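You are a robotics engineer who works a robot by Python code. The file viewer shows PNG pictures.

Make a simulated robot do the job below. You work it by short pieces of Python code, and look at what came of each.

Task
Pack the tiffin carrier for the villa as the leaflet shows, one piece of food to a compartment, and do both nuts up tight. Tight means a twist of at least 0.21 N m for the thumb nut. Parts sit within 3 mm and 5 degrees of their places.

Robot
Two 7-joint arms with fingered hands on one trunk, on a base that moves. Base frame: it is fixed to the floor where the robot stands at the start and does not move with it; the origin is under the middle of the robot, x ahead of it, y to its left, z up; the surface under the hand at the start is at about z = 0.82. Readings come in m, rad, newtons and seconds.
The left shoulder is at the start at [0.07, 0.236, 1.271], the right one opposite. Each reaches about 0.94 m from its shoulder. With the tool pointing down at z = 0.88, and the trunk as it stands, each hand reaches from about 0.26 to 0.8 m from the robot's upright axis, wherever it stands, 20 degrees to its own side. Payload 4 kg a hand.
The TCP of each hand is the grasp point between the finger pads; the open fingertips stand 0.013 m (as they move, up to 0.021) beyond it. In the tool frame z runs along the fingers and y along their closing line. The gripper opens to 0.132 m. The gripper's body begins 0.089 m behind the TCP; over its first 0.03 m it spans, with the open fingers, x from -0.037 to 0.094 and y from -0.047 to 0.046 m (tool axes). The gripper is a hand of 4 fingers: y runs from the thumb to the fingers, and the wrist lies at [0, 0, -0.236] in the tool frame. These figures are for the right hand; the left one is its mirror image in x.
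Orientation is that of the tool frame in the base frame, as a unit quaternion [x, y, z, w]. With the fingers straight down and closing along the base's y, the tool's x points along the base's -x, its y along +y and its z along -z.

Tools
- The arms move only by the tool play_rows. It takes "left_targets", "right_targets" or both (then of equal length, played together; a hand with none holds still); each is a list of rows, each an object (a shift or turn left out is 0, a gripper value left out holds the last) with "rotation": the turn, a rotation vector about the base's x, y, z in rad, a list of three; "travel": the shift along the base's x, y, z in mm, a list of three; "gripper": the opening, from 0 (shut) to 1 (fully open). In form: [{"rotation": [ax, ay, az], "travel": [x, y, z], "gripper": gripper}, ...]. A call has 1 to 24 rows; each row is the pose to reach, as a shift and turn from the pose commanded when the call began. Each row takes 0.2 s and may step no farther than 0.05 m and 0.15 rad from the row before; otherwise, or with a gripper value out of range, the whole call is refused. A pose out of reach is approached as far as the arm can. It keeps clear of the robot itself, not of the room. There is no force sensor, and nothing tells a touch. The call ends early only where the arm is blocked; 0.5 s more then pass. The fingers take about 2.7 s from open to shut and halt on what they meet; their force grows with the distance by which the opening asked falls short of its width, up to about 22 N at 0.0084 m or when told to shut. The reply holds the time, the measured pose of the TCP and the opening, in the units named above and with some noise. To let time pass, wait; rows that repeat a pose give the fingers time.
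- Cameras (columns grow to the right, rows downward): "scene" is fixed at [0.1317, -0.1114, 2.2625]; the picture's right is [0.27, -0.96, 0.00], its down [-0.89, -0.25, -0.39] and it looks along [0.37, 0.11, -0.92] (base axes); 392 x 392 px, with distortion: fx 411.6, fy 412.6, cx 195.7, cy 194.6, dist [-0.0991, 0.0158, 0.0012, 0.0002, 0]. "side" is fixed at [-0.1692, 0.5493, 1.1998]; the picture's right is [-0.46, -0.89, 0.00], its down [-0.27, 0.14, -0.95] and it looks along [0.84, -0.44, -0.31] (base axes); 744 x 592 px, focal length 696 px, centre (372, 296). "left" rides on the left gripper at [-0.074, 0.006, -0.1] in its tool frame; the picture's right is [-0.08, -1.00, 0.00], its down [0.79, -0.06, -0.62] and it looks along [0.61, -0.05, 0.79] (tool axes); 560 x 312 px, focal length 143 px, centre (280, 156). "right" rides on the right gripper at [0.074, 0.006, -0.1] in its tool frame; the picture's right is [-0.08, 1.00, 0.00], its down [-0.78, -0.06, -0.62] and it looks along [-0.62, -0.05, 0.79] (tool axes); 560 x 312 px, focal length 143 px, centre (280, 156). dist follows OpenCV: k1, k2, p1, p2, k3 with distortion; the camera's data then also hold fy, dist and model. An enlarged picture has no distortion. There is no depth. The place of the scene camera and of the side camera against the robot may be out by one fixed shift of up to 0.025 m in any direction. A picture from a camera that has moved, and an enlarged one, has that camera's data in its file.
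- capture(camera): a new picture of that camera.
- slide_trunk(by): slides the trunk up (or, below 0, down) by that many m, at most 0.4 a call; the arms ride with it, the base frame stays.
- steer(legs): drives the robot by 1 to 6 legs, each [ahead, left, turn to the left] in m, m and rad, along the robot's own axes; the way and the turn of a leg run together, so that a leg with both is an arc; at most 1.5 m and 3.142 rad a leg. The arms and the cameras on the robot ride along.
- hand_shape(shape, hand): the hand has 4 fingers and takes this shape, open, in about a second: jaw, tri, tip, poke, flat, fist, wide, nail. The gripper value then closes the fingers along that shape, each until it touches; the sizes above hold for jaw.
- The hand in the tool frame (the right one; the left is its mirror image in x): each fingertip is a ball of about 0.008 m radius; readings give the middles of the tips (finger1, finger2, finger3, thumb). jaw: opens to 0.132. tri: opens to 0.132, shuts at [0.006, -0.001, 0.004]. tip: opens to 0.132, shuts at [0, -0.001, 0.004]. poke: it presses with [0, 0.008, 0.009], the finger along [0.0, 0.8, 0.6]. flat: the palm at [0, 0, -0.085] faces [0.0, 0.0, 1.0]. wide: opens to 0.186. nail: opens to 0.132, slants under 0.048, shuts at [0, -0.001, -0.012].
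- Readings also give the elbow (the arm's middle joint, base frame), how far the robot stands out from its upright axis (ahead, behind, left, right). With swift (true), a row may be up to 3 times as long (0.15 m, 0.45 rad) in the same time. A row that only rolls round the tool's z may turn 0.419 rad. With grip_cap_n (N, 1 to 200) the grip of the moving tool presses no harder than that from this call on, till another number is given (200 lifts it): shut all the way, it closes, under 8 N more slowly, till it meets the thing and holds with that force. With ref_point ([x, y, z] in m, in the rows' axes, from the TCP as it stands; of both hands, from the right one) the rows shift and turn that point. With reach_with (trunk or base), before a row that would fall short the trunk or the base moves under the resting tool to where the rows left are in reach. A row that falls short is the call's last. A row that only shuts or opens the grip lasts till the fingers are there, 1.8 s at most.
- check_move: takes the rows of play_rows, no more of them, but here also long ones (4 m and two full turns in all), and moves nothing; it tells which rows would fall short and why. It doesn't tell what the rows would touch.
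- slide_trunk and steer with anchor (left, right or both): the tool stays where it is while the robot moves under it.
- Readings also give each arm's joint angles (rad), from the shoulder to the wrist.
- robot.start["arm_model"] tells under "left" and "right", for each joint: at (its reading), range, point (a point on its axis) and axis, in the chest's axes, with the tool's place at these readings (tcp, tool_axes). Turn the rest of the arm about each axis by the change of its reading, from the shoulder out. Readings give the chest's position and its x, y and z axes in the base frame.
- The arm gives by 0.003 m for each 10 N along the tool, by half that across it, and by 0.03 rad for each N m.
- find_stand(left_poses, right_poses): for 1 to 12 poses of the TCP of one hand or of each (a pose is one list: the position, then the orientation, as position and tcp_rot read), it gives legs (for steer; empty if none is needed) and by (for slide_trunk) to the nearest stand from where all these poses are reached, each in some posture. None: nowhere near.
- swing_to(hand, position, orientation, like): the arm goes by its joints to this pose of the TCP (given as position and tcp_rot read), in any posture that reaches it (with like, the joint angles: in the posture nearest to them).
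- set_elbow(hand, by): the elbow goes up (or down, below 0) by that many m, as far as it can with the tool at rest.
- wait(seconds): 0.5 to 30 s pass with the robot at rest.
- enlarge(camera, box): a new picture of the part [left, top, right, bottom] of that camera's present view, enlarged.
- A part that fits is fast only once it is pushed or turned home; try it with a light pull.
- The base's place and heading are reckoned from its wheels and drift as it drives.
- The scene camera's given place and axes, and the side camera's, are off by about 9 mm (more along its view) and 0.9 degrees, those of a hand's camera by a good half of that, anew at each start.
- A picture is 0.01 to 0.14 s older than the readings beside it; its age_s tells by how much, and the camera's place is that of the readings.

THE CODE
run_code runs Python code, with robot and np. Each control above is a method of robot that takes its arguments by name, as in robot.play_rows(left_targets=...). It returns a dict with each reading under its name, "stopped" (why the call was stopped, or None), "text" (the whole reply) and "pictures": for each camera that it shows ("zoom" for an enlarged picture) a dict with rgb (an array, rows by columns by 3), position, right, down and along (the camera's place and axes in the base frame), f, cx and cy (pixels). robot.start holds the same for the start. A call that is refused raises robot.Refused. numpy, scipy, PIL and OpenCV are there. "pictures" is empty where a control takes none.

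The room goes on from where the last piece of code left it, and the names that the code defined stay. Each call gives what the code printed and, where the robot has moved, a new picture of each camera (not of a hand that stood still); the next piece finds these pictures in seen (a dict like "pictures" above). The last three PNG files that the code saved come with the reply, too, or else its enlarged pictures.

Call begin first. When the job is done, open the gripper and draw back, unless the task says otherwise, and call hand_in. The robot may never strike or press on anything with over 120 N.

Request:
begin()

```text
The code runs in /workdir/runs/start0.
time: 0.0
left_position: [0.4646, 0.1407, 1.1125]
left_tcp_rot: [0.0, 1.0, 0.0, -0.001]
left_grip_width: 0.1318
left_shape: jaw
left_fingertips: [[-0.0239, 0.0743, 0.005], [-0.0002, 0.0737, 0.0051], [0.0222, 0.0741, 0.0044], [-0.0001, -0.0767, 0.0038]]
left_joint angles: [2.15, 0.578, -1.803, 1.991, -1.461, 0.473, -1.758]
left_elbow: [0.3313, 0.3993, 1.4327]
right_position: [0.5382, -0.276, 1.1368]
right_tcp_rot: [0.0, 1.0, 0.0, -0.001]
right_grip_width: 0.1319
right_shape: jaw
right_fingertips: [[0.0226, 0.075, 0.0051], [0.0004, 0.0747, 0.0041], [-0.023, 0.0742, 0.0053], [0.0003, -0.0753, 0.0038]]
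right_joint angles: [-0.653, 2.553, 0.719, 1.74, -1.21, 0.67, 0.951]
right_elbow: [0.2715, -0.4078, 1.4953]
trunk travel left (down, up): [-0.75, 0.19]
robot x, y, heading: [0.0025, 0.0005, -0.004]
stands out: [0.593, 0.288, 0.47, 0.496]
chest position: [0.0043, 0.0002, 1.2699]
chest axes: [[1.0, 0.0, -0.0035], [0.0, 1.0, 0.0003], [0.0035, -0.0003, 1.0]]
at 0 s; pictures: scene, right, left, side
```

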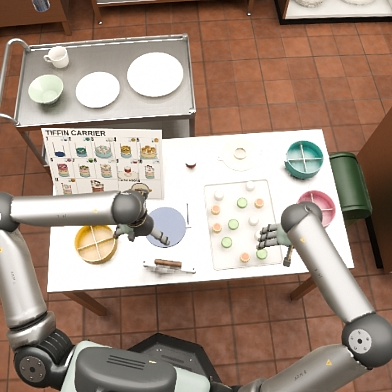

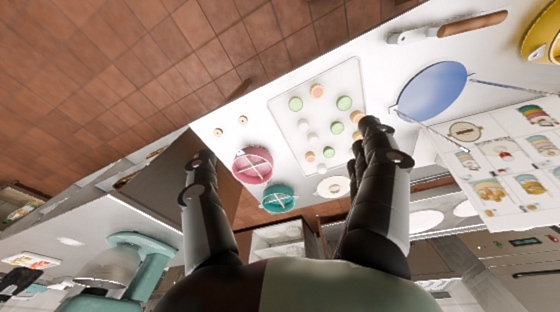

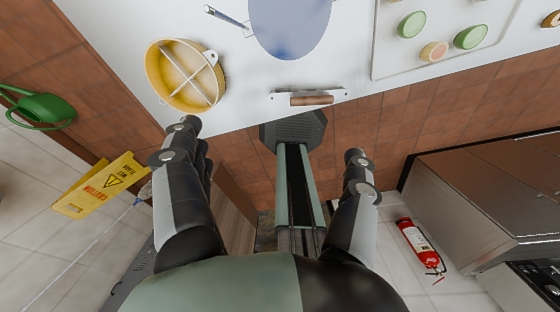

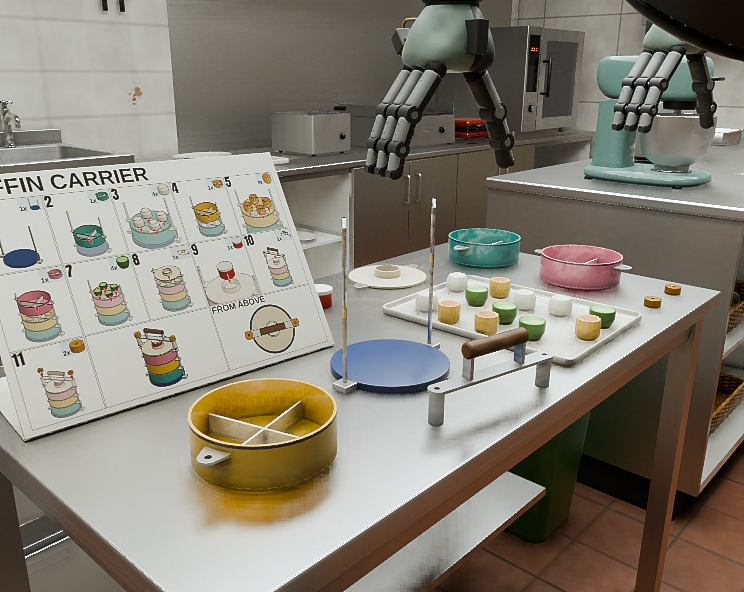

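```python
from PIL import Image
import os
print(os.getcwd())
print(robot.start.keys())
print(robot.start['arm_model'])
def save(p,name):
    Image.fromarray(np.asarray(p['rgb']).astype('uint8')).save(name)
r=robot.enlarge(camera='side',box=[0,150,170,310]); print(r['text']); p=r['pictures']['zoom']; print({k:v for k,v in p.items() if k!='rgb'}, p['rgb'].shape); save(p,'a.png')
r=robot.enlarge(camera='side',box=[140,150,310,310]); save(r['pictures']['zoom'],'b.png')
r=robot.enlarge(camera='side',box=[0,270,330,445]); save(r['pictures']['zoom'],'c.png')
```

```text
/workdir/runs/start0
dict_keys(['stopped', 'text', 'time', 'left_position', 'left_tcp_rot', 'left_grip_width', 'left_shape', 'left_fingertips', 'left_joint angles', 'left_elbow', 'right_position', 'right_tcp_rot', 'right_grip_width', 'right_shape', 'right_fingertips', 'right_joint angles', 'right_elbow', 'trunk travel left (down, up)', 'robot x, y, heading', 'stands out', 'chest position', 'chest axes', 'pictures', 'arm_model'])
{'left': {'at': [2.14937, 0.57805, -1.80327, 1.99107, -1.46067, 0.47333, -1.75807], 'range': [[-1.15192, 2.96706], [-0.40143, 2.56563], [-2.56563, 2.56563], [0.03491, 2.51327], [-1.46608, 1.46608], [-2.00713, 2.00713], [-3.00197, 3.00197]], 'point': [[0.0655, 0.1626, 0.0005], [0.0655, 0.2359, 0.0004], [0.1384, 0.2928, 0.0484], [0.3264, 0.4002, 0.1635], [0.4198, 0.1344, 0.151], [0.4554, 0.1411, 0.0813], [0.4557, 0.1411, 0.0263]], 'axis': [[0.0, -1.0, 0.0003], [-0.5498, 0.0002, 0.8353], [-0.6996, -0.5466, -0.4603], [0.4299, 0.1926, -0.8821], [-0.8716, -0.1664, -0.4611], [-0.1869, 0.9824, -0.0012], [-0.006, 0.0001, 1.0]], 'slides': [False, False, False, False, False, False, False], 'tcp': [0.4568, 0.1411, -0.155], 'tool_axes': [[-1.0, -0.0007, -0.006], [-0.0007, 1.0, -0.0001], [0.006, -0.0001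, -1.0]]}, 'right': {'at': [-0.65293, 2.55342, 0.71873, 1.73974, -1.20882, 0.67073, 0.95138], 'range': [[-1.15192, 2.96706], [-0.40143, 2.56563], [-2.56563, 2.56563], [0.03491, 2.51327], [-1.46608, 1.46608], [-2.00713, 2.00713], [-3.00197, 3.00197]], 'point': [[0.0655, -0.1619, 0.0006], [0.0655, -0.2351, 0.0006], [0.1179, -0.293, 0.0696], [0.266, -0.4106, 0.2256], [0.4888, -0.2475, 0.1687], [0.5289, -0.2759, 0.1075], [0.5292, -0.2759, 0.0525]], 'axis': [[0.0, -1.0, 0.0003], [-0.7964, 0.0002, 0.6047], [0.5031, -0.5547, 0.6627], [-0.2719, 0.6263, 0.7306], [0.6338, -0.4548, 0.6257], [0.5809, 0.8139, 0.0031], [0.0061, -0.0005, -1.0]], 'slides': [False, False, False, False, False, False, False], 'tcp': [0.5303, -0.276, -0.1289], 'tool_axes': [[-1.0, 0.0004, -0.0061], [0.0004, 1.0, -0.0005], [0.0061, -0.0005, -1.0]]}}
3.70 times; it has an f, cx and cy of its own
{'position': array([-0.1692,  0.5493,  1.1998]), 'right': array([-0.4617, -0.887 ,  0.    ]), 'down': array([-0.2711,  0.1411, -0.9521]), 'along': array([ 0.8446, -0.4396, -0.3057]), 'f': 2575.3, 'cx': 1376.4, 'cy': 540.2, 'age_s': 0.117} (592, 744, 3)
at 0 s; pictures: a.png, b.png, c.png
```

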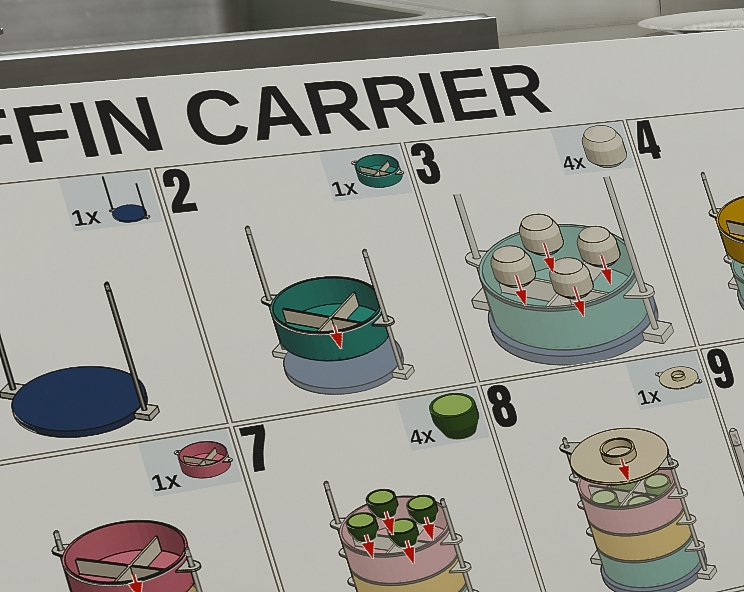

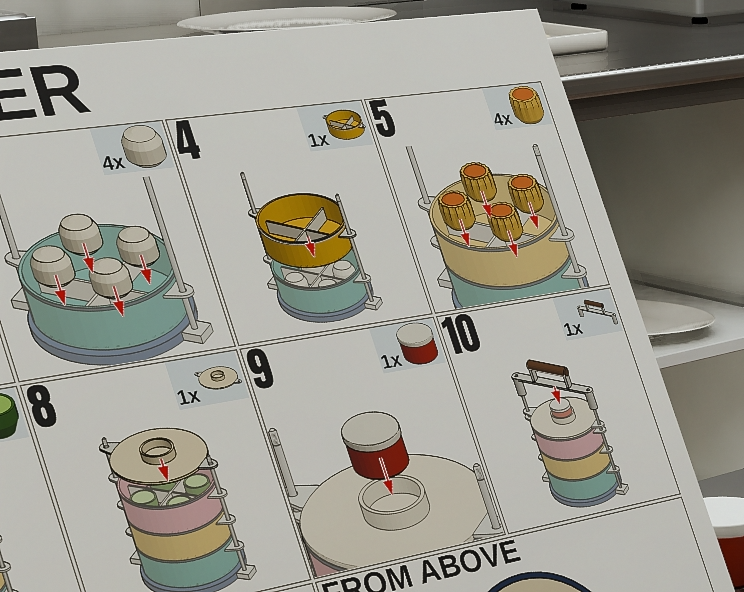

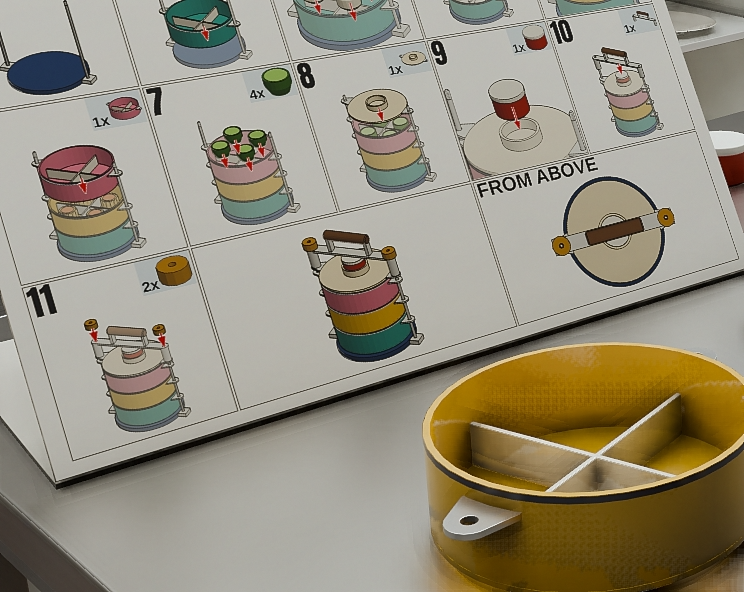

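```python
r=robot.enlarge(camera='side',box=[300,180,580,440]); save(r['pictures']['zoom'],'a.png')
r=robot.enlarge(camera='side',box=[440,210,720,380]); save(r['pictures']['zoom'],'b.png')
r=robot.enlarge(camera='side',box=[20,310,220,430]); save(r['pictures']['zoom'],'c.png')
```

```text
at 0 s; pictures: a.png, b.png, c.png
```

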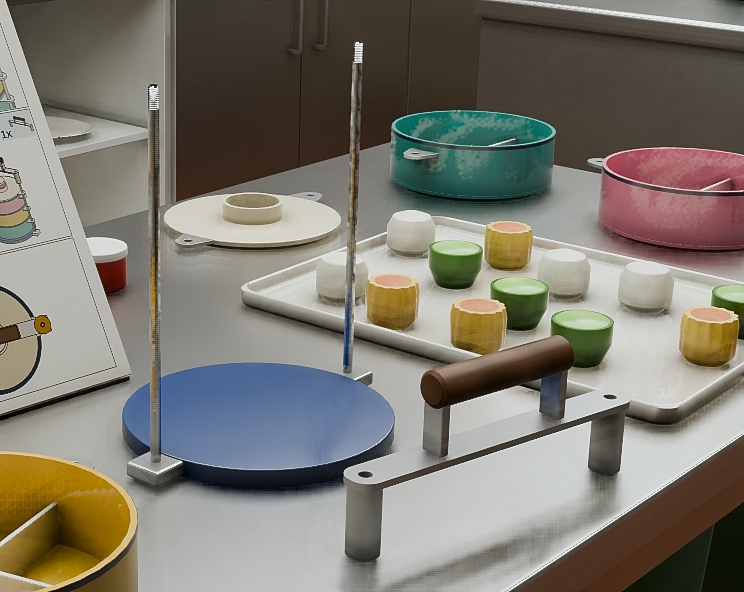

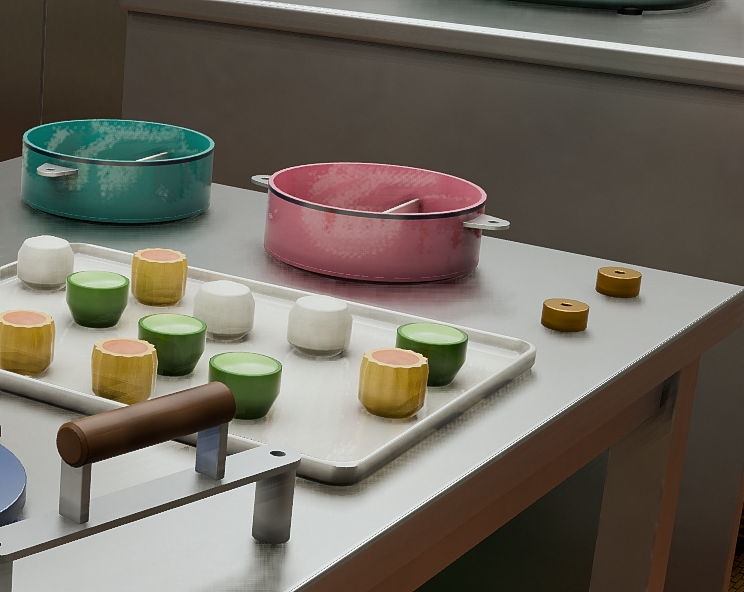

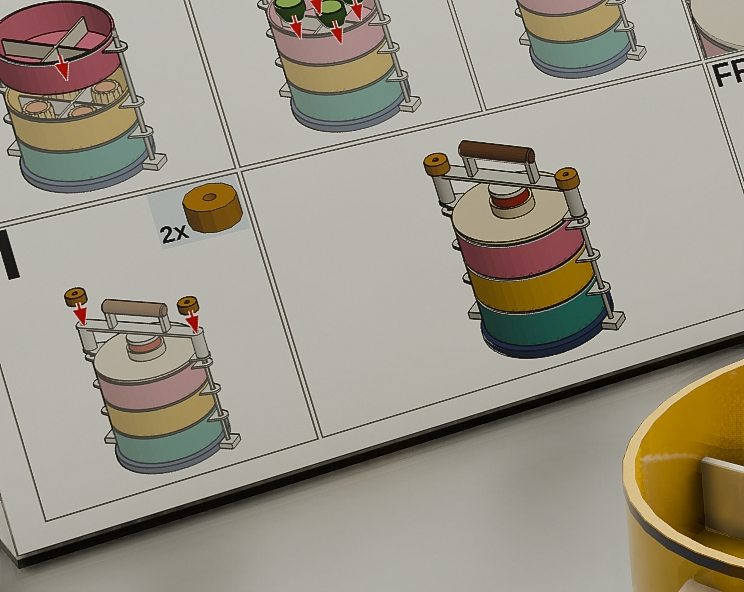

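```python
r=robot.enlarge(camera='scene',box=[170,125,350,305]); save(r['pictures']['zoom'],'a.png'); print(r['pictures']['zoom']['rgb'].shape)
r=robot.enlarge(camera='scene',box=[40,120,220,300]); save(r['pictures']['zoom'],'b.png')
r=robot.enlarge(camera='left',box=[130,0,370,130]); save(r['pictures']['zoom'],'c.png')
```

```text
(392, 392, 3)
at 0 s; pictures: a.png, b.png, c.png
```

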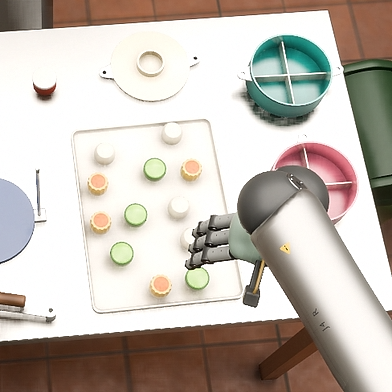

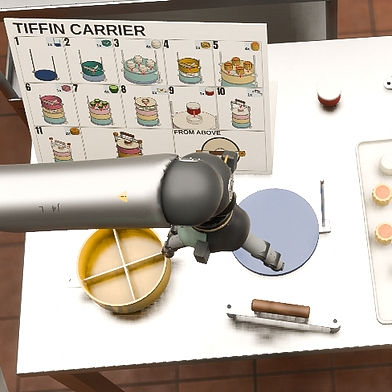

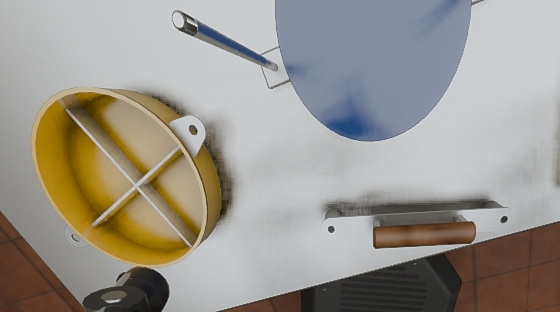

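```python
import cv2, json, pickle, time
from scipy.spatial.transform import Rotation as Rot
from scipy.optimize import least_squares
np.set_printoptions(precision=4,suppress=True,linewidth=160)
def ray(p,u,v):
    fx=p['f']; fy=p.get('fy',fx)
    if p.get('dist') is not None:
        K=np.array([[fx,0,p['cx']],[0,fy,p['cy']],[0,0,1.]])
        x,y=cv2.undistortPoints(np.array([[[u,v]]],float),K,np.array(p['dist'],float))[0,0]
    else:
        x=(u-p['cx'])/fx; y=(v-p['cy'])/fy
    d=np.array(p['right'])*x+np.array(p['down'])*y+np.array(p['along'])
    return np.array(p['position'],float), d/np.linalg.norm(d)
def onz(p,u,v,z):
    o,d=ray(p,u,v); return o+d*(z-o[2])/d[2]
def proj(p,X):
    X=np.atleast_2d(X)-np.array(p['position'])
    x=X@np.array(p['right']); y=X@np.array(p['down']); z=X@np.array(p['along'])
    x=x/z;y=y/z
    if p.get('dist') is not None:
        k1,k2,p1,p2,k3=p['dist']; r2=x*x+y*y; f=1+k1*r2+k2*r2**2+k3*r2**3
        x,y=x*f+2*p1*x*y+p2*(r2+2*x*x), y*f+p1*(r2+2*y*y)+2*p2*x*y
    return np.c_[x*p['f']+p['cx'], y*p.get('fy',p['f'])+p['cy']]
def tri(obs):
    A=np.zeros((3,3));b=np.zeros(3)
    for p,u,v in obs:
        o,d=ray(p,u,v); M=np.eye(3)-np.outer(d,d); A+=M;b+=M@o
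    X=np.linalg.solve(A,b)
    return X,[np.linalg.norm(np.cross(X-ray(*o)[0],ray(*o)[1])) for o in obs]
S=robot.start['pictures']
for k in S: print(k,{a:b for a,b in S[k].items() if a!='rgb'})
sc=S['scene'];sd=S['side'];L=S['left'];R=S['right']
print('rod tops', tri([(sd,344,218),(L,207,8)]), tri([(sd,434,200),(sc,187.5,204)]))
for n,(u,v),z in [('teal',(304,159),.87),('pink',(316,208),.87),('yellow',(96,243),.87),('base',(166,227),.83),('lid',(239,155),.825),('pot',(190.5,162),.85),('handle',(168,264),.89)]:
    print(n,onz(sc,u,v,z))
for n,(u,v),z in [('nut1',(652.5,300),.83),('nut2',(673,286),.83),('base',(390,362),.83),('rodL',(345,381),.83),('rodR',(430,343),.83),('hl',(436,424),.82),('hr',(542,386),.82)]:
    print(n,onz(sd,u,v,z))
for u,v in [(48,291),(353,279),(323,130),(170,137)]: print(onz(sc,u,v,.82))
print(onz(R,218,131,.83),onz(R,243,120,.83))
```

```text
scene {'position': array([ 0.1317, -0.1114,  2.2625]), 'right': array([ 0.2714, -0.9625,  0.    ]), 'down': array([-0.887 , -0.2501, -0.3883]), 'along': array([ 0.3737,  0.1054, -0.9215]), 'f': 411.6, 'cx': 195.7, 'cy': 194.6, 'fy': 412.6, 'dist': array([-0.0991,  0.0158,  0.0012,  0.0002,  0.    ]), 'model': 'radial', 'age_s': 0.123}
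right {'position': array([ 0.4645, -0.2704,  1.2369]), 'right': array([ 0.0772,  0.997 , -0.0006]), 'down': array([ 0.7858, -0.0605,  0.6154]), 'along': array([ 0.6135, -0.0481, -0.7882]), 'f': 142.6, 'cx': 280.0, 'cy': 156.0, 'age_s': 0.122}
left {'position': array([0.5403, 0.1461, 1.2104]), 'right': array([ 0.0779, -0.9969, -0.0006]), 'down': array([-0.7845, -0.0617,  0.6171]), 'along': array([-0.6152, -0.0476, -0.7869]), 'f': 142.6, 'cx': 280.0, 'cy': 156.0, 'age_s': 0.123}
side {'position': array([-0.1692,  0.5493,  1.1998]), 'right': array([-0.4617, -0.887 ,  0.    ]), 'down': array([-0.2711,  0.1411, -0.9521]), 'along': array([ 0.8446, -0.4396, -0.3057]), 'f': 696.0, 'cx': 372.0, 'cy': 296.0, 'age_s': 0.117}
rod tops (array([0.5589, 0.2085, 1.0382]), [np.float64(0.0012025071848587388), np.float64(0.001202507184858898)]) (array([0.5951, 0.0514, 1.038 ]), [np.float64(0.007817081119268286), np.float64(0.007817081119268345)])
teal [ 0.9519 -0.3122  0.87  ]
pink [ 0.7648 -0.3893  0.87  ]
yellow [0.4236 0.3358 0.87  ]
base [0.5596 0.1222 0.83  ]
lid [ 0.9246 -0.0659  0.825 ]
pot [0.8301 0.1064 0.85  ]
handle [0.4179 0.0669 0.89  ]
nut1 [ 0.6115 -0.397   0.83  ]
nut2 [ 0.6524 -0.4957  0.83  ]
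base [0.5844 0.1298 0.83  ]
rodL [0.5576 0.2093 0.83  ]
rodR [0.6182 0.0456 0.83  ]
hl [0.4251 0.1581 0.82  ]
hr [ 0.4479 -0.0158  0.82  ]
[0.2224 0.4544 0.82  ]
[ 0.5559 -0.5737  0.82  ]
[ 1.1372 -0.3735  0.82  ]
[0.9317 0.2224 0.82  ]
[ 0.6653 -0.4843  0.83  ] [ 0.6349 -0.3961  0.83  ]
at 0 s; pictures: none, as the robot has not moved
```

```python
def Rdown(yaw):  # yaw 0: closing along base y
    return Rot.from_euler('z',yaw)*Rot.from_quat([0,1,0,0])
def P(x,y,z,yawdeg): return [x,y,z]+list(Rdown(np.radians(yawdeg)).as_quat())
r=robot.find_stand(right_poses=[P(.952,-.312,.86,18),P(.952,-.312,1.1,18),P(.925,-.066,.83,18),P(.83,.106,.84,18),P(.585,.13,1.1,18),P(.585,.13,.85,18),P(.63,-.40,.83,18)],left_poses=[P(.4236,.3358,.86,180),P(.585,.13,1.1,180)])
print(r['text'])
r=robot.enlarge(camera='side',box=[340,0,560,190]); save(r['pictures']['zoom'],'a.png')
r=robot.enlarge(camera='left',box=[200,80,400,260]); save(r['pictures']['zoom'],'b.png')
```

```text
legs: [[0.3, -0.075, 0.0], [0.0, 0.0, 0.524]]
by: 0.0
at 0 s; pictures: scene, side, a.png, b.png
```

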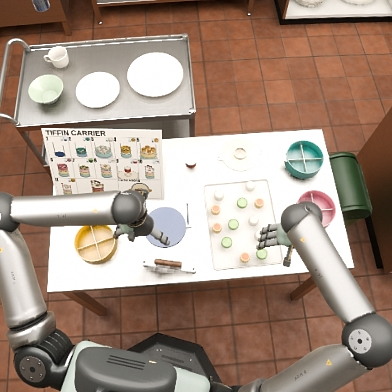

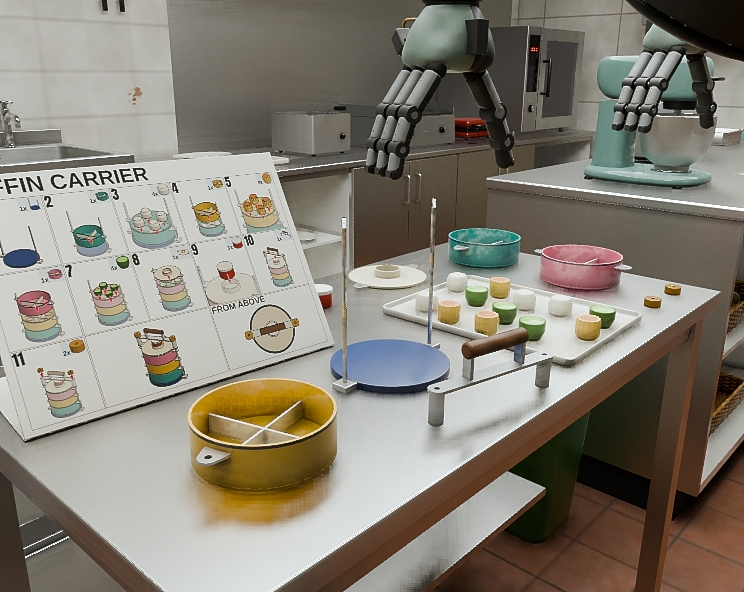

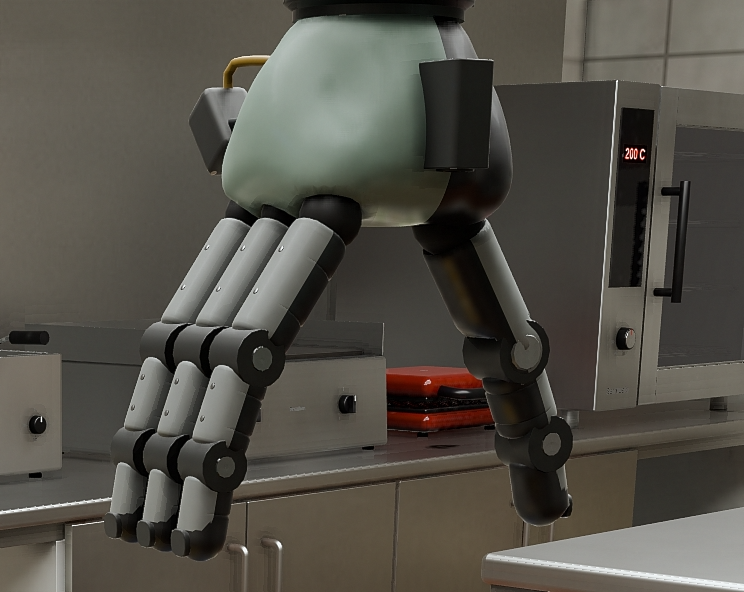

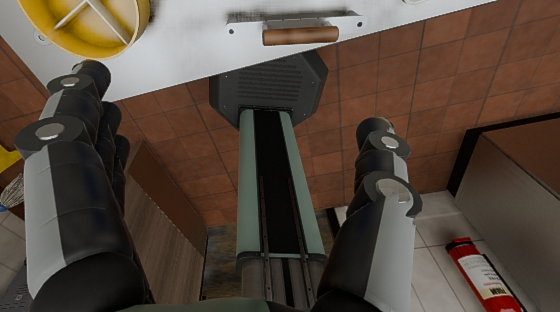

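```python
last=robot.start
cmd={}
def meas(h,r=None):
    r=r or last
    return np.array(r[h+'_position'],float),Rot.from_quat(r[h+'_tcp_rot'])
def resync(r=None,hands=('left','right')):
    for h in hands: cmd[h]=meas(h,r)
resync()
def brief(r,h):
    p,q=meas(h,r)
    yaw=(q*Rot.from_quat([0,1,0,0]).inv()).as_euler('xyz',degrees=True)
    return f"t={r['time']:.1f} {h} p={p} rpy={np.round(yaw,2)} w={r[h+'_grip_width']} q={np.array(r[h+'_joint angles'])} stop={r['stopped']}"
def path_rows(h,wps,step=0.04,rstep=0.12):
    # wps: list of (pos,Rot,grip or None); returns list of absolute poses
    p0,q0=cmd[h]; out=[]
    for (p1,q1,g) in wps:
        p1=p0 if p1 is None else np.array(p1,float); q1=q0 if q1 is None else q1
        rv=(q1*q0.inv()).as_rotvec()
        n=max(1,int(np.ceil(np.linalg.norm(p1-p0)/step-1e-9)),int(np.ceil(np.linalg.norm(rv)/rstep-1e-9)))
        for i in range(1,n+1):
            out.append((p0+(p1-p0)*i/n, Rot.from_rotvec(rv*i/n)*q0, g))
        p0,q0=p1,q1
    return out
def to_rows(h,poses):
    p0,q0=cmd[h]; rows=[]
    for p,q,g in poses:
        row={'travel':[float(a) for a in (p-p0)*1000],'rotation':[float(a) for a in (q*q0.inv()).as_rotvec()]}
        if g is not None: row['gripper']=float(g)
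        rows.append(row)
    return rows
class Short(Exception): pass
def play(h,poses,verbose=True,**kw):
    global last
    for i in range(0,len(poses),24):
        ch=poses[i:i+24]
        r=robot.play_rows(**{h+'_targets':to_rows(h,ch)},**kw); last=r
        cmd[h]=(ch[-1][0].copy(),ch[-1][1])
        if r['stopped']:
            print('STOPPED',r['text']); resync(r,[h]); raise Short(r['stopped'])
    if verbose:
        p,q=meas(h); print(brief(r,h),'err mm',np.round((p-cmd[h][0])*1000,1))
    return r
def go(h,p=None,q=None,g=None,step=0.04,rstep=0.12,**kw):
    return play(h,path_rows(h,[(p,q,g)],step,rstep),**kw)
def rel(h,d,**kw): return go(h,cmd[h][0]+np.array(d,float),**kw)
def Y(deg): return Rdown(np.radians(deg))
def check(h,wps):
    poses=[(np.array(p,float),q,None) for p,q in wps]
    return robot.check_move(**{h+'_targets':to_rows(h,poses)})['text']
last=robot.slide_trunk(by=0.06); resync(); print(last['text'])
last=robot.steer(legs=[[0,0,0.314],[0.0,-0.25,0],[0.11,0,0]]); resync(); print(last['text'])
```

```text
time: 1.3
left_position: [0.4666, 0.1397, 1.1715]
left_tcp_rot: [0.0, 1.0, 0.001, -0.001]
left_grip_width: 0.1318
left_shape: jaw
left_fingertips: [[-0.0239, 0.0743, 0.005], [-0.0002, 0.0737, 0.0051], [0.0222, 0.0741, 0.0044], [-0.0001, -0.0767, 0.0038]]
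left_joint angles: [2.149, 0.576, -1.803, 1.99, -1.461, 0.475, -1.758]
left_elbow: [0.3317, 0.3997, 1.4946]
right_position: [0.5374, -0.2766, 1.1957]
right_tcp_rot: [0.0, 1.0, 0.0, -0.001]
right_grip_width: 0.1319
right_shape: jaw
right_fingertips: [[0.0226, 0.075, 0.0051], [0.0004, 0.0747, 0.0041], [-0.023, 0.0742, 0.0053], [0.0003, -0.0753, 0.0038]]
right_joint angles: [-0.653, 2.552, 0.721, 1.742, -1.21, 0.672, 0.951]
right_elbow: [0.2704, -0.4096, 1.5546]
trunk travel left (down, up): [-0.81, 0.13]
robot x, y, heading: [0.0025, 0.0005, -0.004]
stands out: [0.593, 0.288, 0.47, 0.496]
chest position: [0.0058, 0.0003, 1.3297]
chest axes: [[1.0, 0.0, -0.0038], [0.0, 1.0, 0.0004], [0.0038, -0.0004, 1.0]]
time: 5.7
left_position: [0.5809, 0.0735, 1.1722]
left_tcp_rot: [-0.157, 0.988, 0.001, -0.001]
left_grip_width: 0.1318
left_shape: jaw
left_fingertips: [[-0.0239, 0.0743, 0.005], [-0.0002, 0.0737, 0.0051], [0.0222, 0.0741, 0.0044], [-0.0001, -0.0767, 0.0038]]
left_joint angles: [2.15, 0.578, -1.803, 1.991, -1.463, 0.476, -1.758]
left_elbow: [0.3741, 0.2778, 1.4912]
right_position: [0.7799, -0.3004, 1.1973]
right_tcp_rot: [-0.155, 0.988, 0.0, -0.001]
right_grip_width: 0.1319
right_shape: jaw
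right_fingertips: [[0.0226, 0.075, 0.0051], [0.0004, 0.0747, 0.0041], [-0.023, 0.0742, 0.0053], [0.0003, -0.0753, 0.0038]]
right_joint angles: [-0.653, 2.553, 0.719, 1.74, -1.211, 0.672, 0.951]
right_elbow: [0.5647, -0.5107, 1.5563]
trunk travel left (down, up): [-0.81, 0.13]
robot x, y, heading: [0.1815, -0.2042, 0.313]
stands out: [0.594, 0.288, 0.47, 0.496]
chest position: [0.1862, -0.2041, 1.33]
chest axes: [[0.951, 0.3092, -0.0044], [-0.3092, 0.951, 0.0002], [0.0043, 0.0012, 1.0]]
at 6 s; pictures: scene, right, left, side
```

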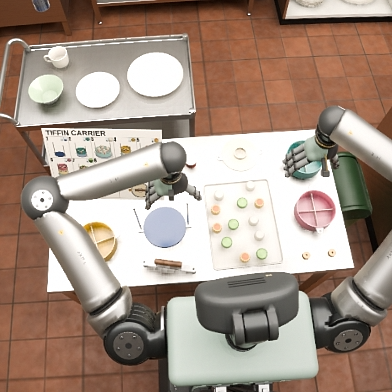

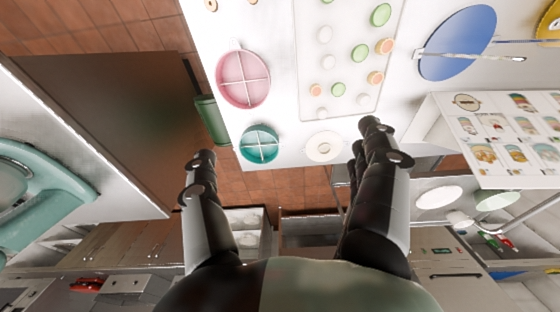

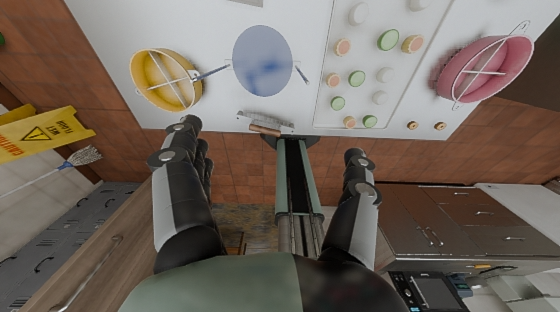

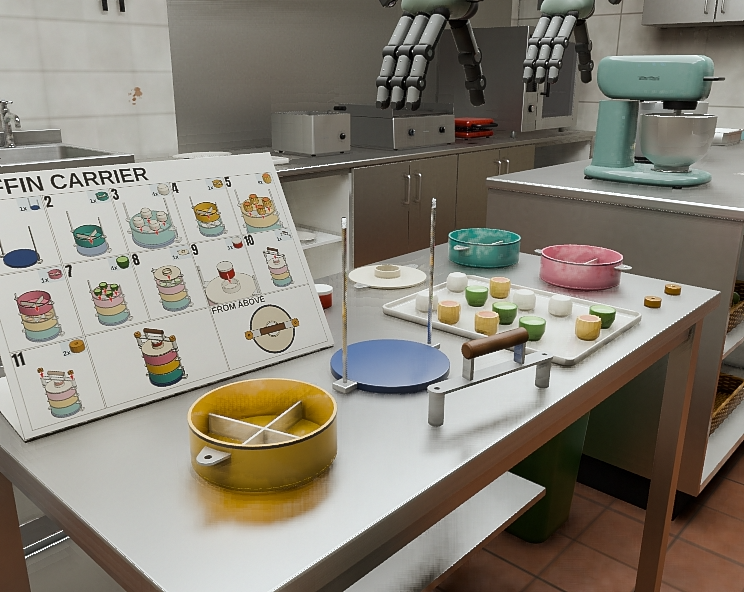

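```python
print(check('left',[([0.45,0.28,1.2],Y(100)),([0.40,0.30,1.2],Y(198))]))
print(check('right',[([0.66,-0.30,1.05],Y(18))]))
go('left',[0.45,0.28,1.2],Y(100))
go('left',[0.40,0.30,1.2],Y(198))
go('right',[0.66,-0.30,1.05],Y(18))
SZ={'left':(560,312),'right':(560,312),'side':(744,592),'scene':(392,392)}
def zoom(cam,box):
    W,H=SZ[cam]
    l,t,r_,b=box; w=r_-l;h=b-t
    l=min(max(0,l),W-w); t=min(max(0,t),H-h)
    r=robot.enlarge(camera=cam,box=[int(round(l)),int(round(t)),int(round(l))+int(round(w)),int(round(t))+int(round(h))])
    return r['pictures']['zoom'],r
p,r=zoom('right',[190,30,380,136]); save(p,'a.png'); print(r.keys()); print({k:v for k,v in p.items() if k!='rgb'})
r=robot.capture(camera='right'); print(r.keys(), r['text'])
```

```text
left hand would fall short: row 1, 2 (row 1: joint 3, 5 at its end (1 is at the shoulder); short by 0.004 m and 0.017 rad; another posture of the arm reaches the last pose; with reach_with the robot looks for a place from which the rows are in reach)
left fingertips at the last pose, as now bent (base frame): [[0.398, 0.222, 1.195], [0.42, 0.229, 1.195], [0.442, 0.236, 1.195], [0.374, 0.372, 1.197]]
every row is in reach
right fingertips at the last pose, as now bent (base frame): [[0.612, -0.237, 1.046], [0.634, -0.23, 1.046], [0.656, -0.223, 1.046], [0.681, -0.372, 1.047]]
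t=9.3 left p=[0.4501 0.2766 1.1989] rpy=[-0.09 -0.07 99.08] w=0.1318 q=[ 2.857  1.025 -2.557  2.138 -1.468  0.564 -0.89 ] stop=None err mm [ 0.1 -3.4 -1.1]
t=9.9 left p=[0.4508 0.276  1.1987] rpy=[  0.     0.   102.34] w=0.1318 q=[ 2.852  1.026 -2.55   2.14  -1.471  0.562 -0.831] stop=None err mm [ 50.8 -24.   -1.3]
t=12.0 right p=[ 0.6588 -0.2995  1.0504] rpy=[ 0.02  0.11 17.83] w=0.1319 q=[-0.826  2.402  0.737  2.244 -1.031  0.244  1.344] stop=None err mm [-1.2  0.5  0.4]
dict_keys(['stopped', 'text', '2.94 times; it has an f, cx and cy of its own', 'pictures'])
{'position': array([ 0.5862, -0.3171,  1.1504]), 'right': array([-0.2341,  0.9722,  0.0004]), 'down': array([0.7669, 0.1843, 0.6148]), 'along': array([ 0.5976,  0.1442, -0.7887]), 'f': 419.8, 'cx': 265.3, 'cy': 370.9, 'age_s': 0.117}
dict_keys(['stopped', 'text', 'taken', 'pictures']) taken
at 12 s; pictures: scene, right, left, side, a.png
```

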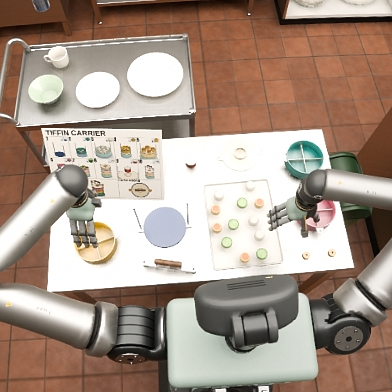

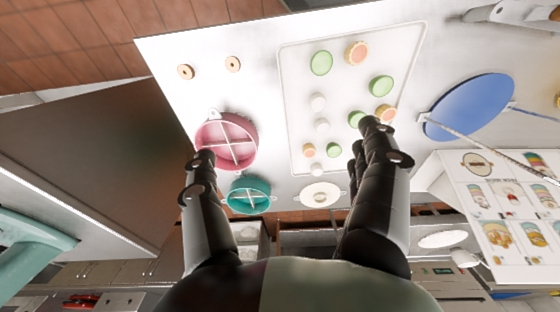

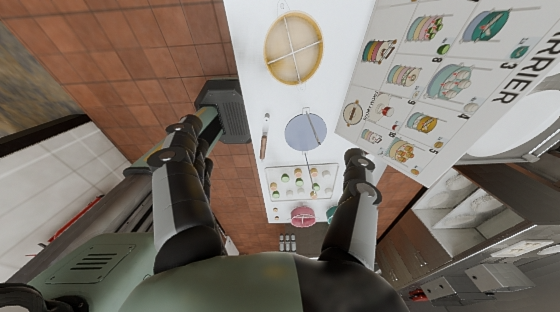

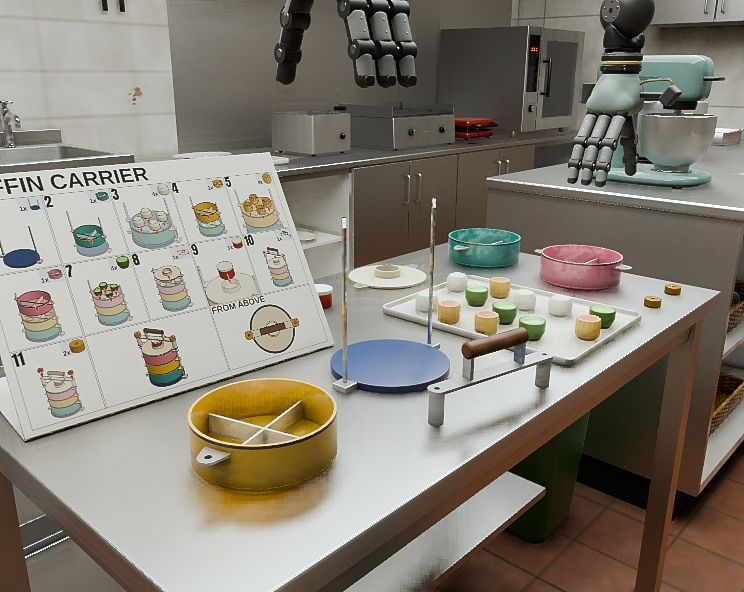

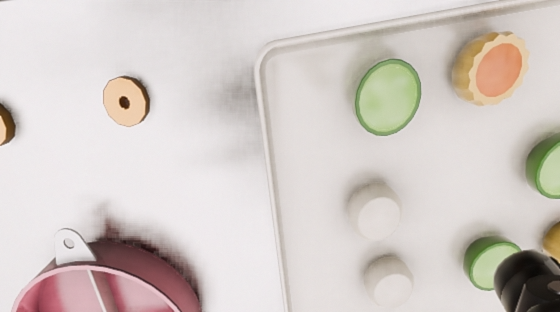

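```python
AM=robot.start['arm_model']
def fk_chest(h,q,full=False):
    m=AM[h]; R=np.eye(3); t=np.zeros(3); pts=[]
    for i in range(7):
        a=np.array(m['axis'][i]); a=a/np.linalg.norm(a); p=np.array(m['point'][i])
        pts.append(R@p+t)
        Ri=Rot.from_rotvec(a*(q[i]-m['at'][i])).as_matrix()
        t=t+R@(p-Ri@p); R=R@Ri
    T=R@np.array(m['tcp'])+t; Q=R@np.array(m['tool_axes']).T
    return (T,Q,pts) if full else (T,Q)
def chest(): return np.array(last['chest position']),np.array(last['chest axes']).T
def fk(h,q,dz=0):
    c,A=chest(); T,Q,pts=fk_chest(h,q,True); c=c+[0,0,dz]
    return c+A@T,Rot.from_matrix(A@Q),[c+A@p for p in pts]
def ik(h,p,R,q0,dz=0,wc=0.02):
    lo,hi=np.array(AM[h]['range']).T; mid=(lo+hi)/2; half=(hi-lo)/2
    def f(q,w):
        T,Q,_=fk(h,q,dz); return np.r_[(T-p)*10,(Q*R.inv()).as_rotvec()*3,w*((q-mid)/half)**3]
    s=least_squares(f,np.clip(q0,lo+1e-3,hi-1e-3),bounds=(lo,hi),args=(wc,),max_nfev=60)
    q=s.x; e=np.linalg.norm(f(q,0)); return q,e,np.min(np.minimum(q-lo,hi-q))
for h in ('left','right'):
    T,Q,pts=fk(h,last[h+'_joint angles']); print(h,T,meas(h)[0],pts[3],last[h+'_elbow'])
print(last['text'])
def play(h,poses,verbose=True,tol=0.006,**kw):
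    global last
    for i in range(0,len(poses),24):
        ch=poses[i:i+24]
        r=robot.play_rows(**{h+'_targets':to_rows(h,ch)},**kw); last=r
        cmd[h]=(ch[-1][0].copy(),ch[-1][1])
        p,q=meas(h)
        extra=[l for l in r['text'].split('\n') if not l.startswith(('time','left_','right_','trunk travel','robot x','stands out','chest'))]
        if extra: print('NOTE',extra)
        if r['stopped'] or np.linalg.norm(p-cmd[h][0])>tol or (q*cmd[h][1].inv()).magnitude()>0.05 or any('short' in e for e in extra):
            print('SHORT',brief(r,h),'err',p-cmd[h][0]); resync(r,[h]); raise Short(r['stopped'])
    if verbose:
        print(brief(r,h),'err mm',np.round((p-cmd[h][0])*1000,1))
    return r
resync(hands=['left'])
rng=np.random.default_rng(0)
def iks(h,p,R,n=8,dz=0):
    lo,hi=np.array(AM[h]['range']).T; out=[]
    for i in range(n):
        q,e,m=ik(h,np.array(p),R,rng.uniform(lo,hi),dz)
        if e<0.02 and not any(np.abs(q-o[0]).max()<0.2 for o in out): out.append((q,m,fk(h,q,dz)[2][3]))
    return sorted(out,key=lambda o:-o[1])
for h,p,y in [('left',[.42,.33,1.1],198),('left',[.42,.33,.86],198),('left',[.585,.13,1.1],198),('right',[.585,.13,1.1],18),('right',[.585,.13,.86],18),('right',[.95,-.31,.86],18)]:
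    print(h,p,y)
    for o in iks(h,p,Y(y),6): print('   ',o)
```

```text
left [0.4451 0.2741 1.2002] [0.4491 0.2768 1.1989] [0.1602 0.3404 1.5079] [0.1606, 0.3394, 1.5069]
right [ 0.6544 -0.3006  1.0511] [ 0.6588 -0.2995  1.0504] [ 0.5904 -0.5477  1.4954] [0.592, -0.5452, 1.4937]
time: 12.0
left_position: [0.4491, 0.2768, 1.1989]
left_tcp_rot: [0.779, -0.627, 0.0, -0.001]
left_grip_width: 0.1318
left_shape: jaw
left_fingertips: [[-0.0239, 0.0743, 0.005], [-0.0002, 0.0737, 0.0051], [0.0222, 0.0741, 0.0044], [-0.0001, -0.0767, 0.0038]]
left_joint angles: [2.854, 1.026, -2.55, 2.138, -1.473, 0.564, -0.833]
left_elbow: [0.1606, 0.3394, 1.5069]
right_position: [0.6588, -0.2995, 1.0504]
right_tcp_rot: [-0.155, 0.988, 0.0, -0.001]
right_grip_width: 0.1319
right_shape: jaw
right_fingertips: [[0.0226, 0.075, 0.0051], [0.0004, 0.0747, 0.0041], [-0.023, 0.0742, 0.0053], [0.0003, -0.0753, 0.0038]]
right_joint angles: [-0.826, 2.402, 0.737, 2.244, -1.031, 0.244, 1.344]
right_elbow: [0.592, -0.5452, 1.4937]
right joints allow a turn about the tool's z of: [1.571, -4.363]
trunk travel left (down, up): [-0.81, 0.13]
robot x, y, heading: [0.1814, -0.2043, 0.313]
stands out: [0.492, 0.288, 0.608, 0.535]
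chest position: [0.1837, -0.203, 1.3282]
chest axes: [[0.951, 0.3091, -0.0028], [-0.3091, 0.951, -0.0004], [0.0025, 0.0013, 1.0]]
left [0.42, 0.33, 1.1] 198
    (array([-0.1846,  2.1974,  0.0207,  2.1477, -1.0554,  0.4029,  0.7509]), np.float64(0.36559344788051984), array([0.1509, 0.33  , 1.5233]))
    (array([ 2.3501, -0.2138,  2.1289,  2.1615,  0.8565,  0.4459,  1.2483]), np.float64(0.18764034810639), array([0.4322, 0.0757, 1.5593]))
left [0.42, 0.33, 0.86] 198
    (array([ 1.2233,  1.3373, -1.6787,  1.8835, -1.1669, -0.2092,  0.5078]), np.float64(0.29913766454097845), array([0.1687, 0.3879, 1.2874]))
    (array([-1.0298,  2.156 ,  0.1854,  1.9399, -0.6198, -0.0102,  0.7367]), np.float64(0.12207122804949488), array([0.2599, 0.371 , 1.4033]))
    (array([-0.0024,  0.0444,  0.504 ,  1.9612,  0.0977, -1.9826, -2.1649]), np.float64(0.02453831967476039), array([0.1892, 0.0786, 0.982 ]))
left [0.585, 0.13, 1.1] 198
    (array([-0.8682,  2.5656,  0.8845,  1.9859, -1.1029,  0.4237,  1.3079]), np.float64(5.821254589477576e-11), array([0.3539, 0.2781, 1.5102]))
right [0.585, 0.13, 1.1] 18
right [0.585, 0.13, 0.86] 18
right [0.95, -0.31, 0.86] 18
    (array([ 0.9852,  0.2388,  0.0225,  0.4648, -0.8226, -1.4168, -0.9664]), np.float64(0.4299001209879704), array([ 0.6283, -0.3928,  1.1688]))
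    (array([1.4207, 0.1337, 2.5656, 0.3738, 0.9037, 0.7858, 2.2683]), np.float64(5.545426340347603e-10), array([ 0.6561, -0.3631,  1.2518]))
at 12 s; pictures: none, as the robot has not moved
```

```python
def rodr(a,t):
    K=np.array([[0,-a[2],a[1]],[a[2],0,-a[0]],[-a[1],a[0],0]]); return np.eye(3)+np.sin(t)*K+(1-np.cos(t))*K@K
for h in AM:
    AM[h]['ax']=[np.array(a)/np.linalg.norm(a) for a in AM[h]['axis']]; AM[h]['pt']=[np.array(a) for a in AM[h]['point']]
def fkJ(h,q):
    m=AM[h]; R=np.eye(3); t=np.zeros(3); pts=[];axs=[]
    for i in range(7):
        a=m['ax'][i];p=m['pt'][i]; pts.append(R@p+t); axs.append(R@a)
        Ri=rodr(a,q[i]-m['at'][i]); t=t+R@(p-Ri@p); R=R@Ri
    T=R@np.array(m['tcp'])+t; Q=R@np.array(m['tool_axes']).T
    axs=np.array(axs);pts=np.array(pts)
    return T,Q,np.vstack([np.cross(axs,T-pts).T,axs.T]),pts
def ik(h,p,R,q0,dz=0,it=80):
    c,A=chest(); pc=A.T@(np.array(p)-c-[0,0,dz]); Rc=A.T@R.as_matrix()
    lo,hi=np.array(AM[h]['range']).T; q=np.clip(np.array(q0,float),lo,hi)
    W=np.array([1,1,1,.3,.3,.3])
    for k in range(it):
        T,Q,J,pts=fkJ(h,q); e=np.r_[pc-T,cv2.Rodrigues(Rc@Q.T)[0].ravel()]*W; J=J*W[:,None]
        g=np.exp(-(q-lo)/0.2)-np.exp(-(hi-q)/0.2)
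        act=np.ones(7)
        for _ in range(2):
            Ja=J*act; Jp=Ja.T@np.linalg.inv(Ja@Ja.T+1e-4*np.eye(6))
            dq=Jp@e+(np.eye(7)-Jp@Ja)@(g*act)*(0.15 if k<it-10 else 0)
            act=act*~(((q<=lo)&(dq<0))|((q>=hi)&(dq>0)))
        s=np.abs(dq).max(); 
        if s>0.4: dq*=0.4/s
        q=np.clip(q+dq,lo,hi)
    return q,np.linalg.norm(e)*10,np.min(np.minimum(q-lo,hi-q))
for h,p,y in [('right',[.585,.13,1.1],18),('right',[.585,.13,.86],18),('left',[.585,.13,1.1],198),('left',[.585,.13,.86],198)]:
  for dz in (-0.1,0,0.12):
    print(h,p,y,dz)
    for o in iks(h,p,Y(y),25,dz)[:3]: print('   ',o[0],round(o[1],2),o[2])
```

```text
right [0.585, 0.13, 1.1] 18 -0.1
right [0.585, 0.13, 1.1] 18 0
right [0.585, 0.13, 1.1] 18 0.12
right [0.585, 0.13, 0.86] 18 -0.1
right [0.585, 0.13, 0.86] 18 0
right [0.585, 0.13, 0.86] 18 0.12
left [0.585, 0.13, 1.1] 198 -0.1
    [ 2.4785  0.5445 -2.243   1.9211 -1.1951  0.658   1.2395] 0.27 [0.3197 0.2566 1.4606]
    [-0.7224  2.5656  0.9857  1.9093 -1.2818  0.6258  1.2156] 0.0 [0.3256 0.2673 1.4463]
left [0.585, 0.13, 1.1] 198 0
    [ 2.2384  0.5968 -2.2054  1.9805 -1.1524  0.4074  1.2945] 0.31 [0.3552 0.2842 1.5005]
    [-0.8938  2.5505  0.9221  1.9818 -1.139   0.4118  1.2982] 0.02 [0.3548 0.2826 1.5032]
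left [0.585, 0.13, 1.1] 198 0.12
    [ 1.9106  0.6148 -2.1583  1.9265 -1.118   0.1297  1.2592] 0.35 [0.3911 0.3008 1.5317]
    [-1.1519  2.5656  0.8677  1.9433 -1.0165  0.1648  1.2894] 0.0 [0.3929 0.291  1.5539]
left [0.585, 0.13, 0.86] 198 -0.1
    [ 1.8517  0.6154 -2.1451  1.9046 -1.114   0.0873  1.2428] 0.35 [0.3952 0.3021 1.295 ]
left [0.585, 0.13, 0.86] 198 0
    [ 1.5596  0.6016 -2.069   1.7453 -1.0752 -0.0929  1.1225] 0.39 [0.4063 0.3002 1.3101]
    [ 0.1336 -0.0102 -0.106   1.8276  0.0091 -1.9625 -1.4729] 0.04 [0.2488 0.0587 0.9884]
    [ 0.1583  0.0925 -0.2507  1.82    0.331  -1.9723 -1.6425] 0.03 [0.2463 0.0907 0.991 ]
left [0.585, 0.13, 0.86] 198 0.12
    [ 1.2655  0.5216 -2.0208  1.4533 -0.9438 -0.1956  0.9303] 0.52 [0.4093 0.2745 1.3408]
    [ 0.093   0.0019 -0.1669  1.5399  0.2666 -1.6345 -1.671 ] 0.37 [0.2347 0.0566 1.1055]
    [ 0.1465  0.0092 -0.2844  1.4787  0.8098 -1.6389 -2.0994] 0.37 [0.2516 0.061  1.1092]
at 12 s; pictures: none, as the robot has not moved
```

```python
c,A=chest()
def loc(a,b,z): 
    v=c+A@np.array([a,b,0]); v[2]=z; return v
seeds=[np.array([2.0,.6,2.1,1.9,1.1,.3,-1.2]),np.array([.3,0,0,1.5,0,-1.6,-1.5]),np.array([-.8,2.4,.7,2.2,-1,.24,1.3]),np.array([1.2,.3,1.5,1.2,.9,0,0])]
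print(AM['right']['axis'],AM['left']['axis'])
for o in iks('right',loc(.5,-.2,1.0),Y(18),30): print(o)
for o in iks('right',loc(.5,0,1.0),Y(18),30): print(o)
for o in iks('right',loc(.5,0.1,.9),Y(18),30): print(o)
print(robot.find_stand(right_poses=[P(.585,.13,1.1,18),P(.585,.13,.85,18)])['text'])
```

```text
[[0.0, -1.0, 0.0003], [-0.7964, 0.0002, 0.6047], [0.5031, -0.5547, 0.6627], [-0.2719, 0.6263, 0.7306], [0.6338, -0.4548, 0.6257], [0.5809, 0.8139, 0.0031], [0.0061, -0.0005, -1.0]] [[0.0, -1.0, 0.0003], [-0.5498, 0.0002, 0.8353], [-0.6996, -0.5466, -0.4603], [0.4299, 0.1926, -0.8821], [-0.8716, -0.1664, -0.4611], [-0.1869, 0.9824, -0.0012], [-0.006, 0.0001, 1.0]]
(array([ 1.9618,  0.6131, -2.1753,  1.8876, -1.1229,  0.1909,  1.2207]), np.float64(0.3432043327606149), array([ 0.6432, -0.4885,  1.4266]))
(array([-1.1183,  2.5656,  0.8727,  1.8974, -1.0413,  0.2231,  1.2478]), np.float64(0.0), array([ 0.6395, -0.4797,  1.4439]))
(array([ 1.9273,  0.0924, -2.1069,  1.6559, -1.0427,  0.3138,  1.551 ]), np.float64(0.42339158658492093), array([ 0.6359, -0.3084,  1.4356]))
(array([ 1.6039, -0.1868, -2.0421,  1.2276, -1.127 ,  0.187 ,  1.449 ]), np.float64(0.2145931990694872), array([ 0.61  , -0.2147,  1.3259]))
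(array([ 0.4675, -0.2731, -0.7051,  1.3836,  0.3205, -1.9265, -1.1313]), np.float64(0.08061205717022113), array([ 0.4453, -0.2462,  1.046 ]))
legs: [[0.075, 0.075, 0.0]]
by: 0.0
at 12 s; pictures: scene, side
```

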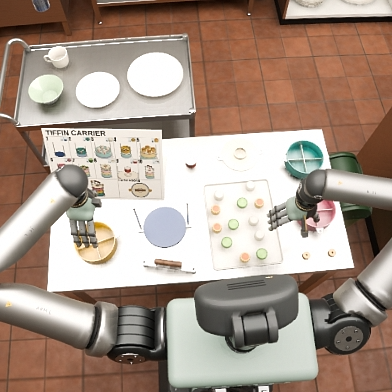

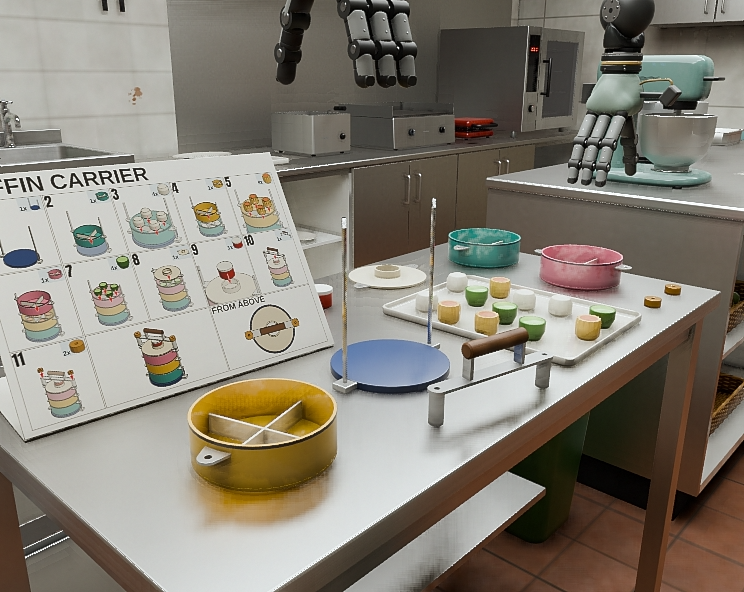

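```python
_chest=chest
tg=[('right','car hi',[.585,.13,1.12]),('right','car lo',[.585,.13,.85]),('right','rodL',[.559,.209,1.05]),('right','teal',[.952,-.312,.86]),('right','teal hi',[.952,-.312,1.0]),('right','pink',[.765,-.389,.86]),('right','lid',[.925,-.066,.83]),('right','pot',[.83,.106,.84]),('right','nut1',[.62,-.39,.83]),('right','nut2',[.655,-.49,.83]),('right','handle',[.43,.07,.89]),('left','handle',[.43,.07,.89]),('left','yel',[.424,.336,.86]),('left','car hi',[.585,.13,1.12]),('left','car lo',[.585,.13,.86]),('left','rodR',[.618,.046,1.05])]
Q0=np.array([1.9,.5,-2.1,1.8,-1.1,.2,1.2])
for hd,pos in [(35,(.184,-.203)),(40,(.184,-.203)),(45,(.184,-.203)),(35,(.172,-.165))]:
  for zc in (1.33,):
    chest=lambda: (np.array([pos[0],pos[1],zc]),Rot.from_euler('z',hd,degrees=True).as_matrix())
    s=''
    for h,n,p in tg:
        q,e,m=ik(h,p,Y(hd+(0 if h=='right' else 180)),Q0)
        s+=f' {h[0]}:{n}={m:.2f}'+('' if e<.02 else '(X)')
    print(hd,pos,zc,s)
chest=_chest
```

```text
35 (0.184, -0.203) 1.33  r:car hi=0.37 r:car lo=0.34 r:rodL=0.11 r:teal=0.39 r:teal hi=0.20 r:pink=0.38 r:lid=0.11 r:pot=0.00(X) r:nut1=0.30 r:nut2=0.45 r:handle=0.27 l:handle=0.40 l:yel=0.40 l:car hi=0.41 l:car lo=0.41 l:rodR=0.38
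40 (0.184, -0.203) 1.33  r:car hi=0.42 r:car lo=0.40 r:rodL=0.24 r:teal=0.40 r:teal hi=0.16 r:pink=0.41 r:lid=0.42 r:pot=0.02 r:nut1=0.27 r:nut2=0.44 r:handle=0.36 l:handle=0.41 l:yel=0.40 l:car hi=0.42 l:car lo=0.40 l:rodR=0.27
45 (0.184, -0.203) 1.33  r:car hi=0.41 r:car lo=0.41 r:rodL=0.37 r:teal=0.40 r:teal hi=0.11 r:pink=0.46 r:lid=0.42 r:pot=0.38 r:nut1=0.25 r:nut2=0.43 r:handle=0.41 l:handle=0.41 l:yel=0.41 l:car hi=0.35 l:car lo=0.32 l:rodR=0.16
35 (0.172, -0.165) 1.33  r:car hi=0.43 r:car lo=0.40 r:rodL=0.24 r:teal=0.40 r:teal hi=0.19 r:pink=0.40 r:lid=0.24 r:pot=0.00 r:nut1=0.34 r:nut2=0.53 r:handle=0.36 l:handle=0.41 l:yel=0.40 l:car hi=0.43 l:car lo=0.40 l:rodR=0.29
at 12 s; pictures: none, as the robot has not moved
```

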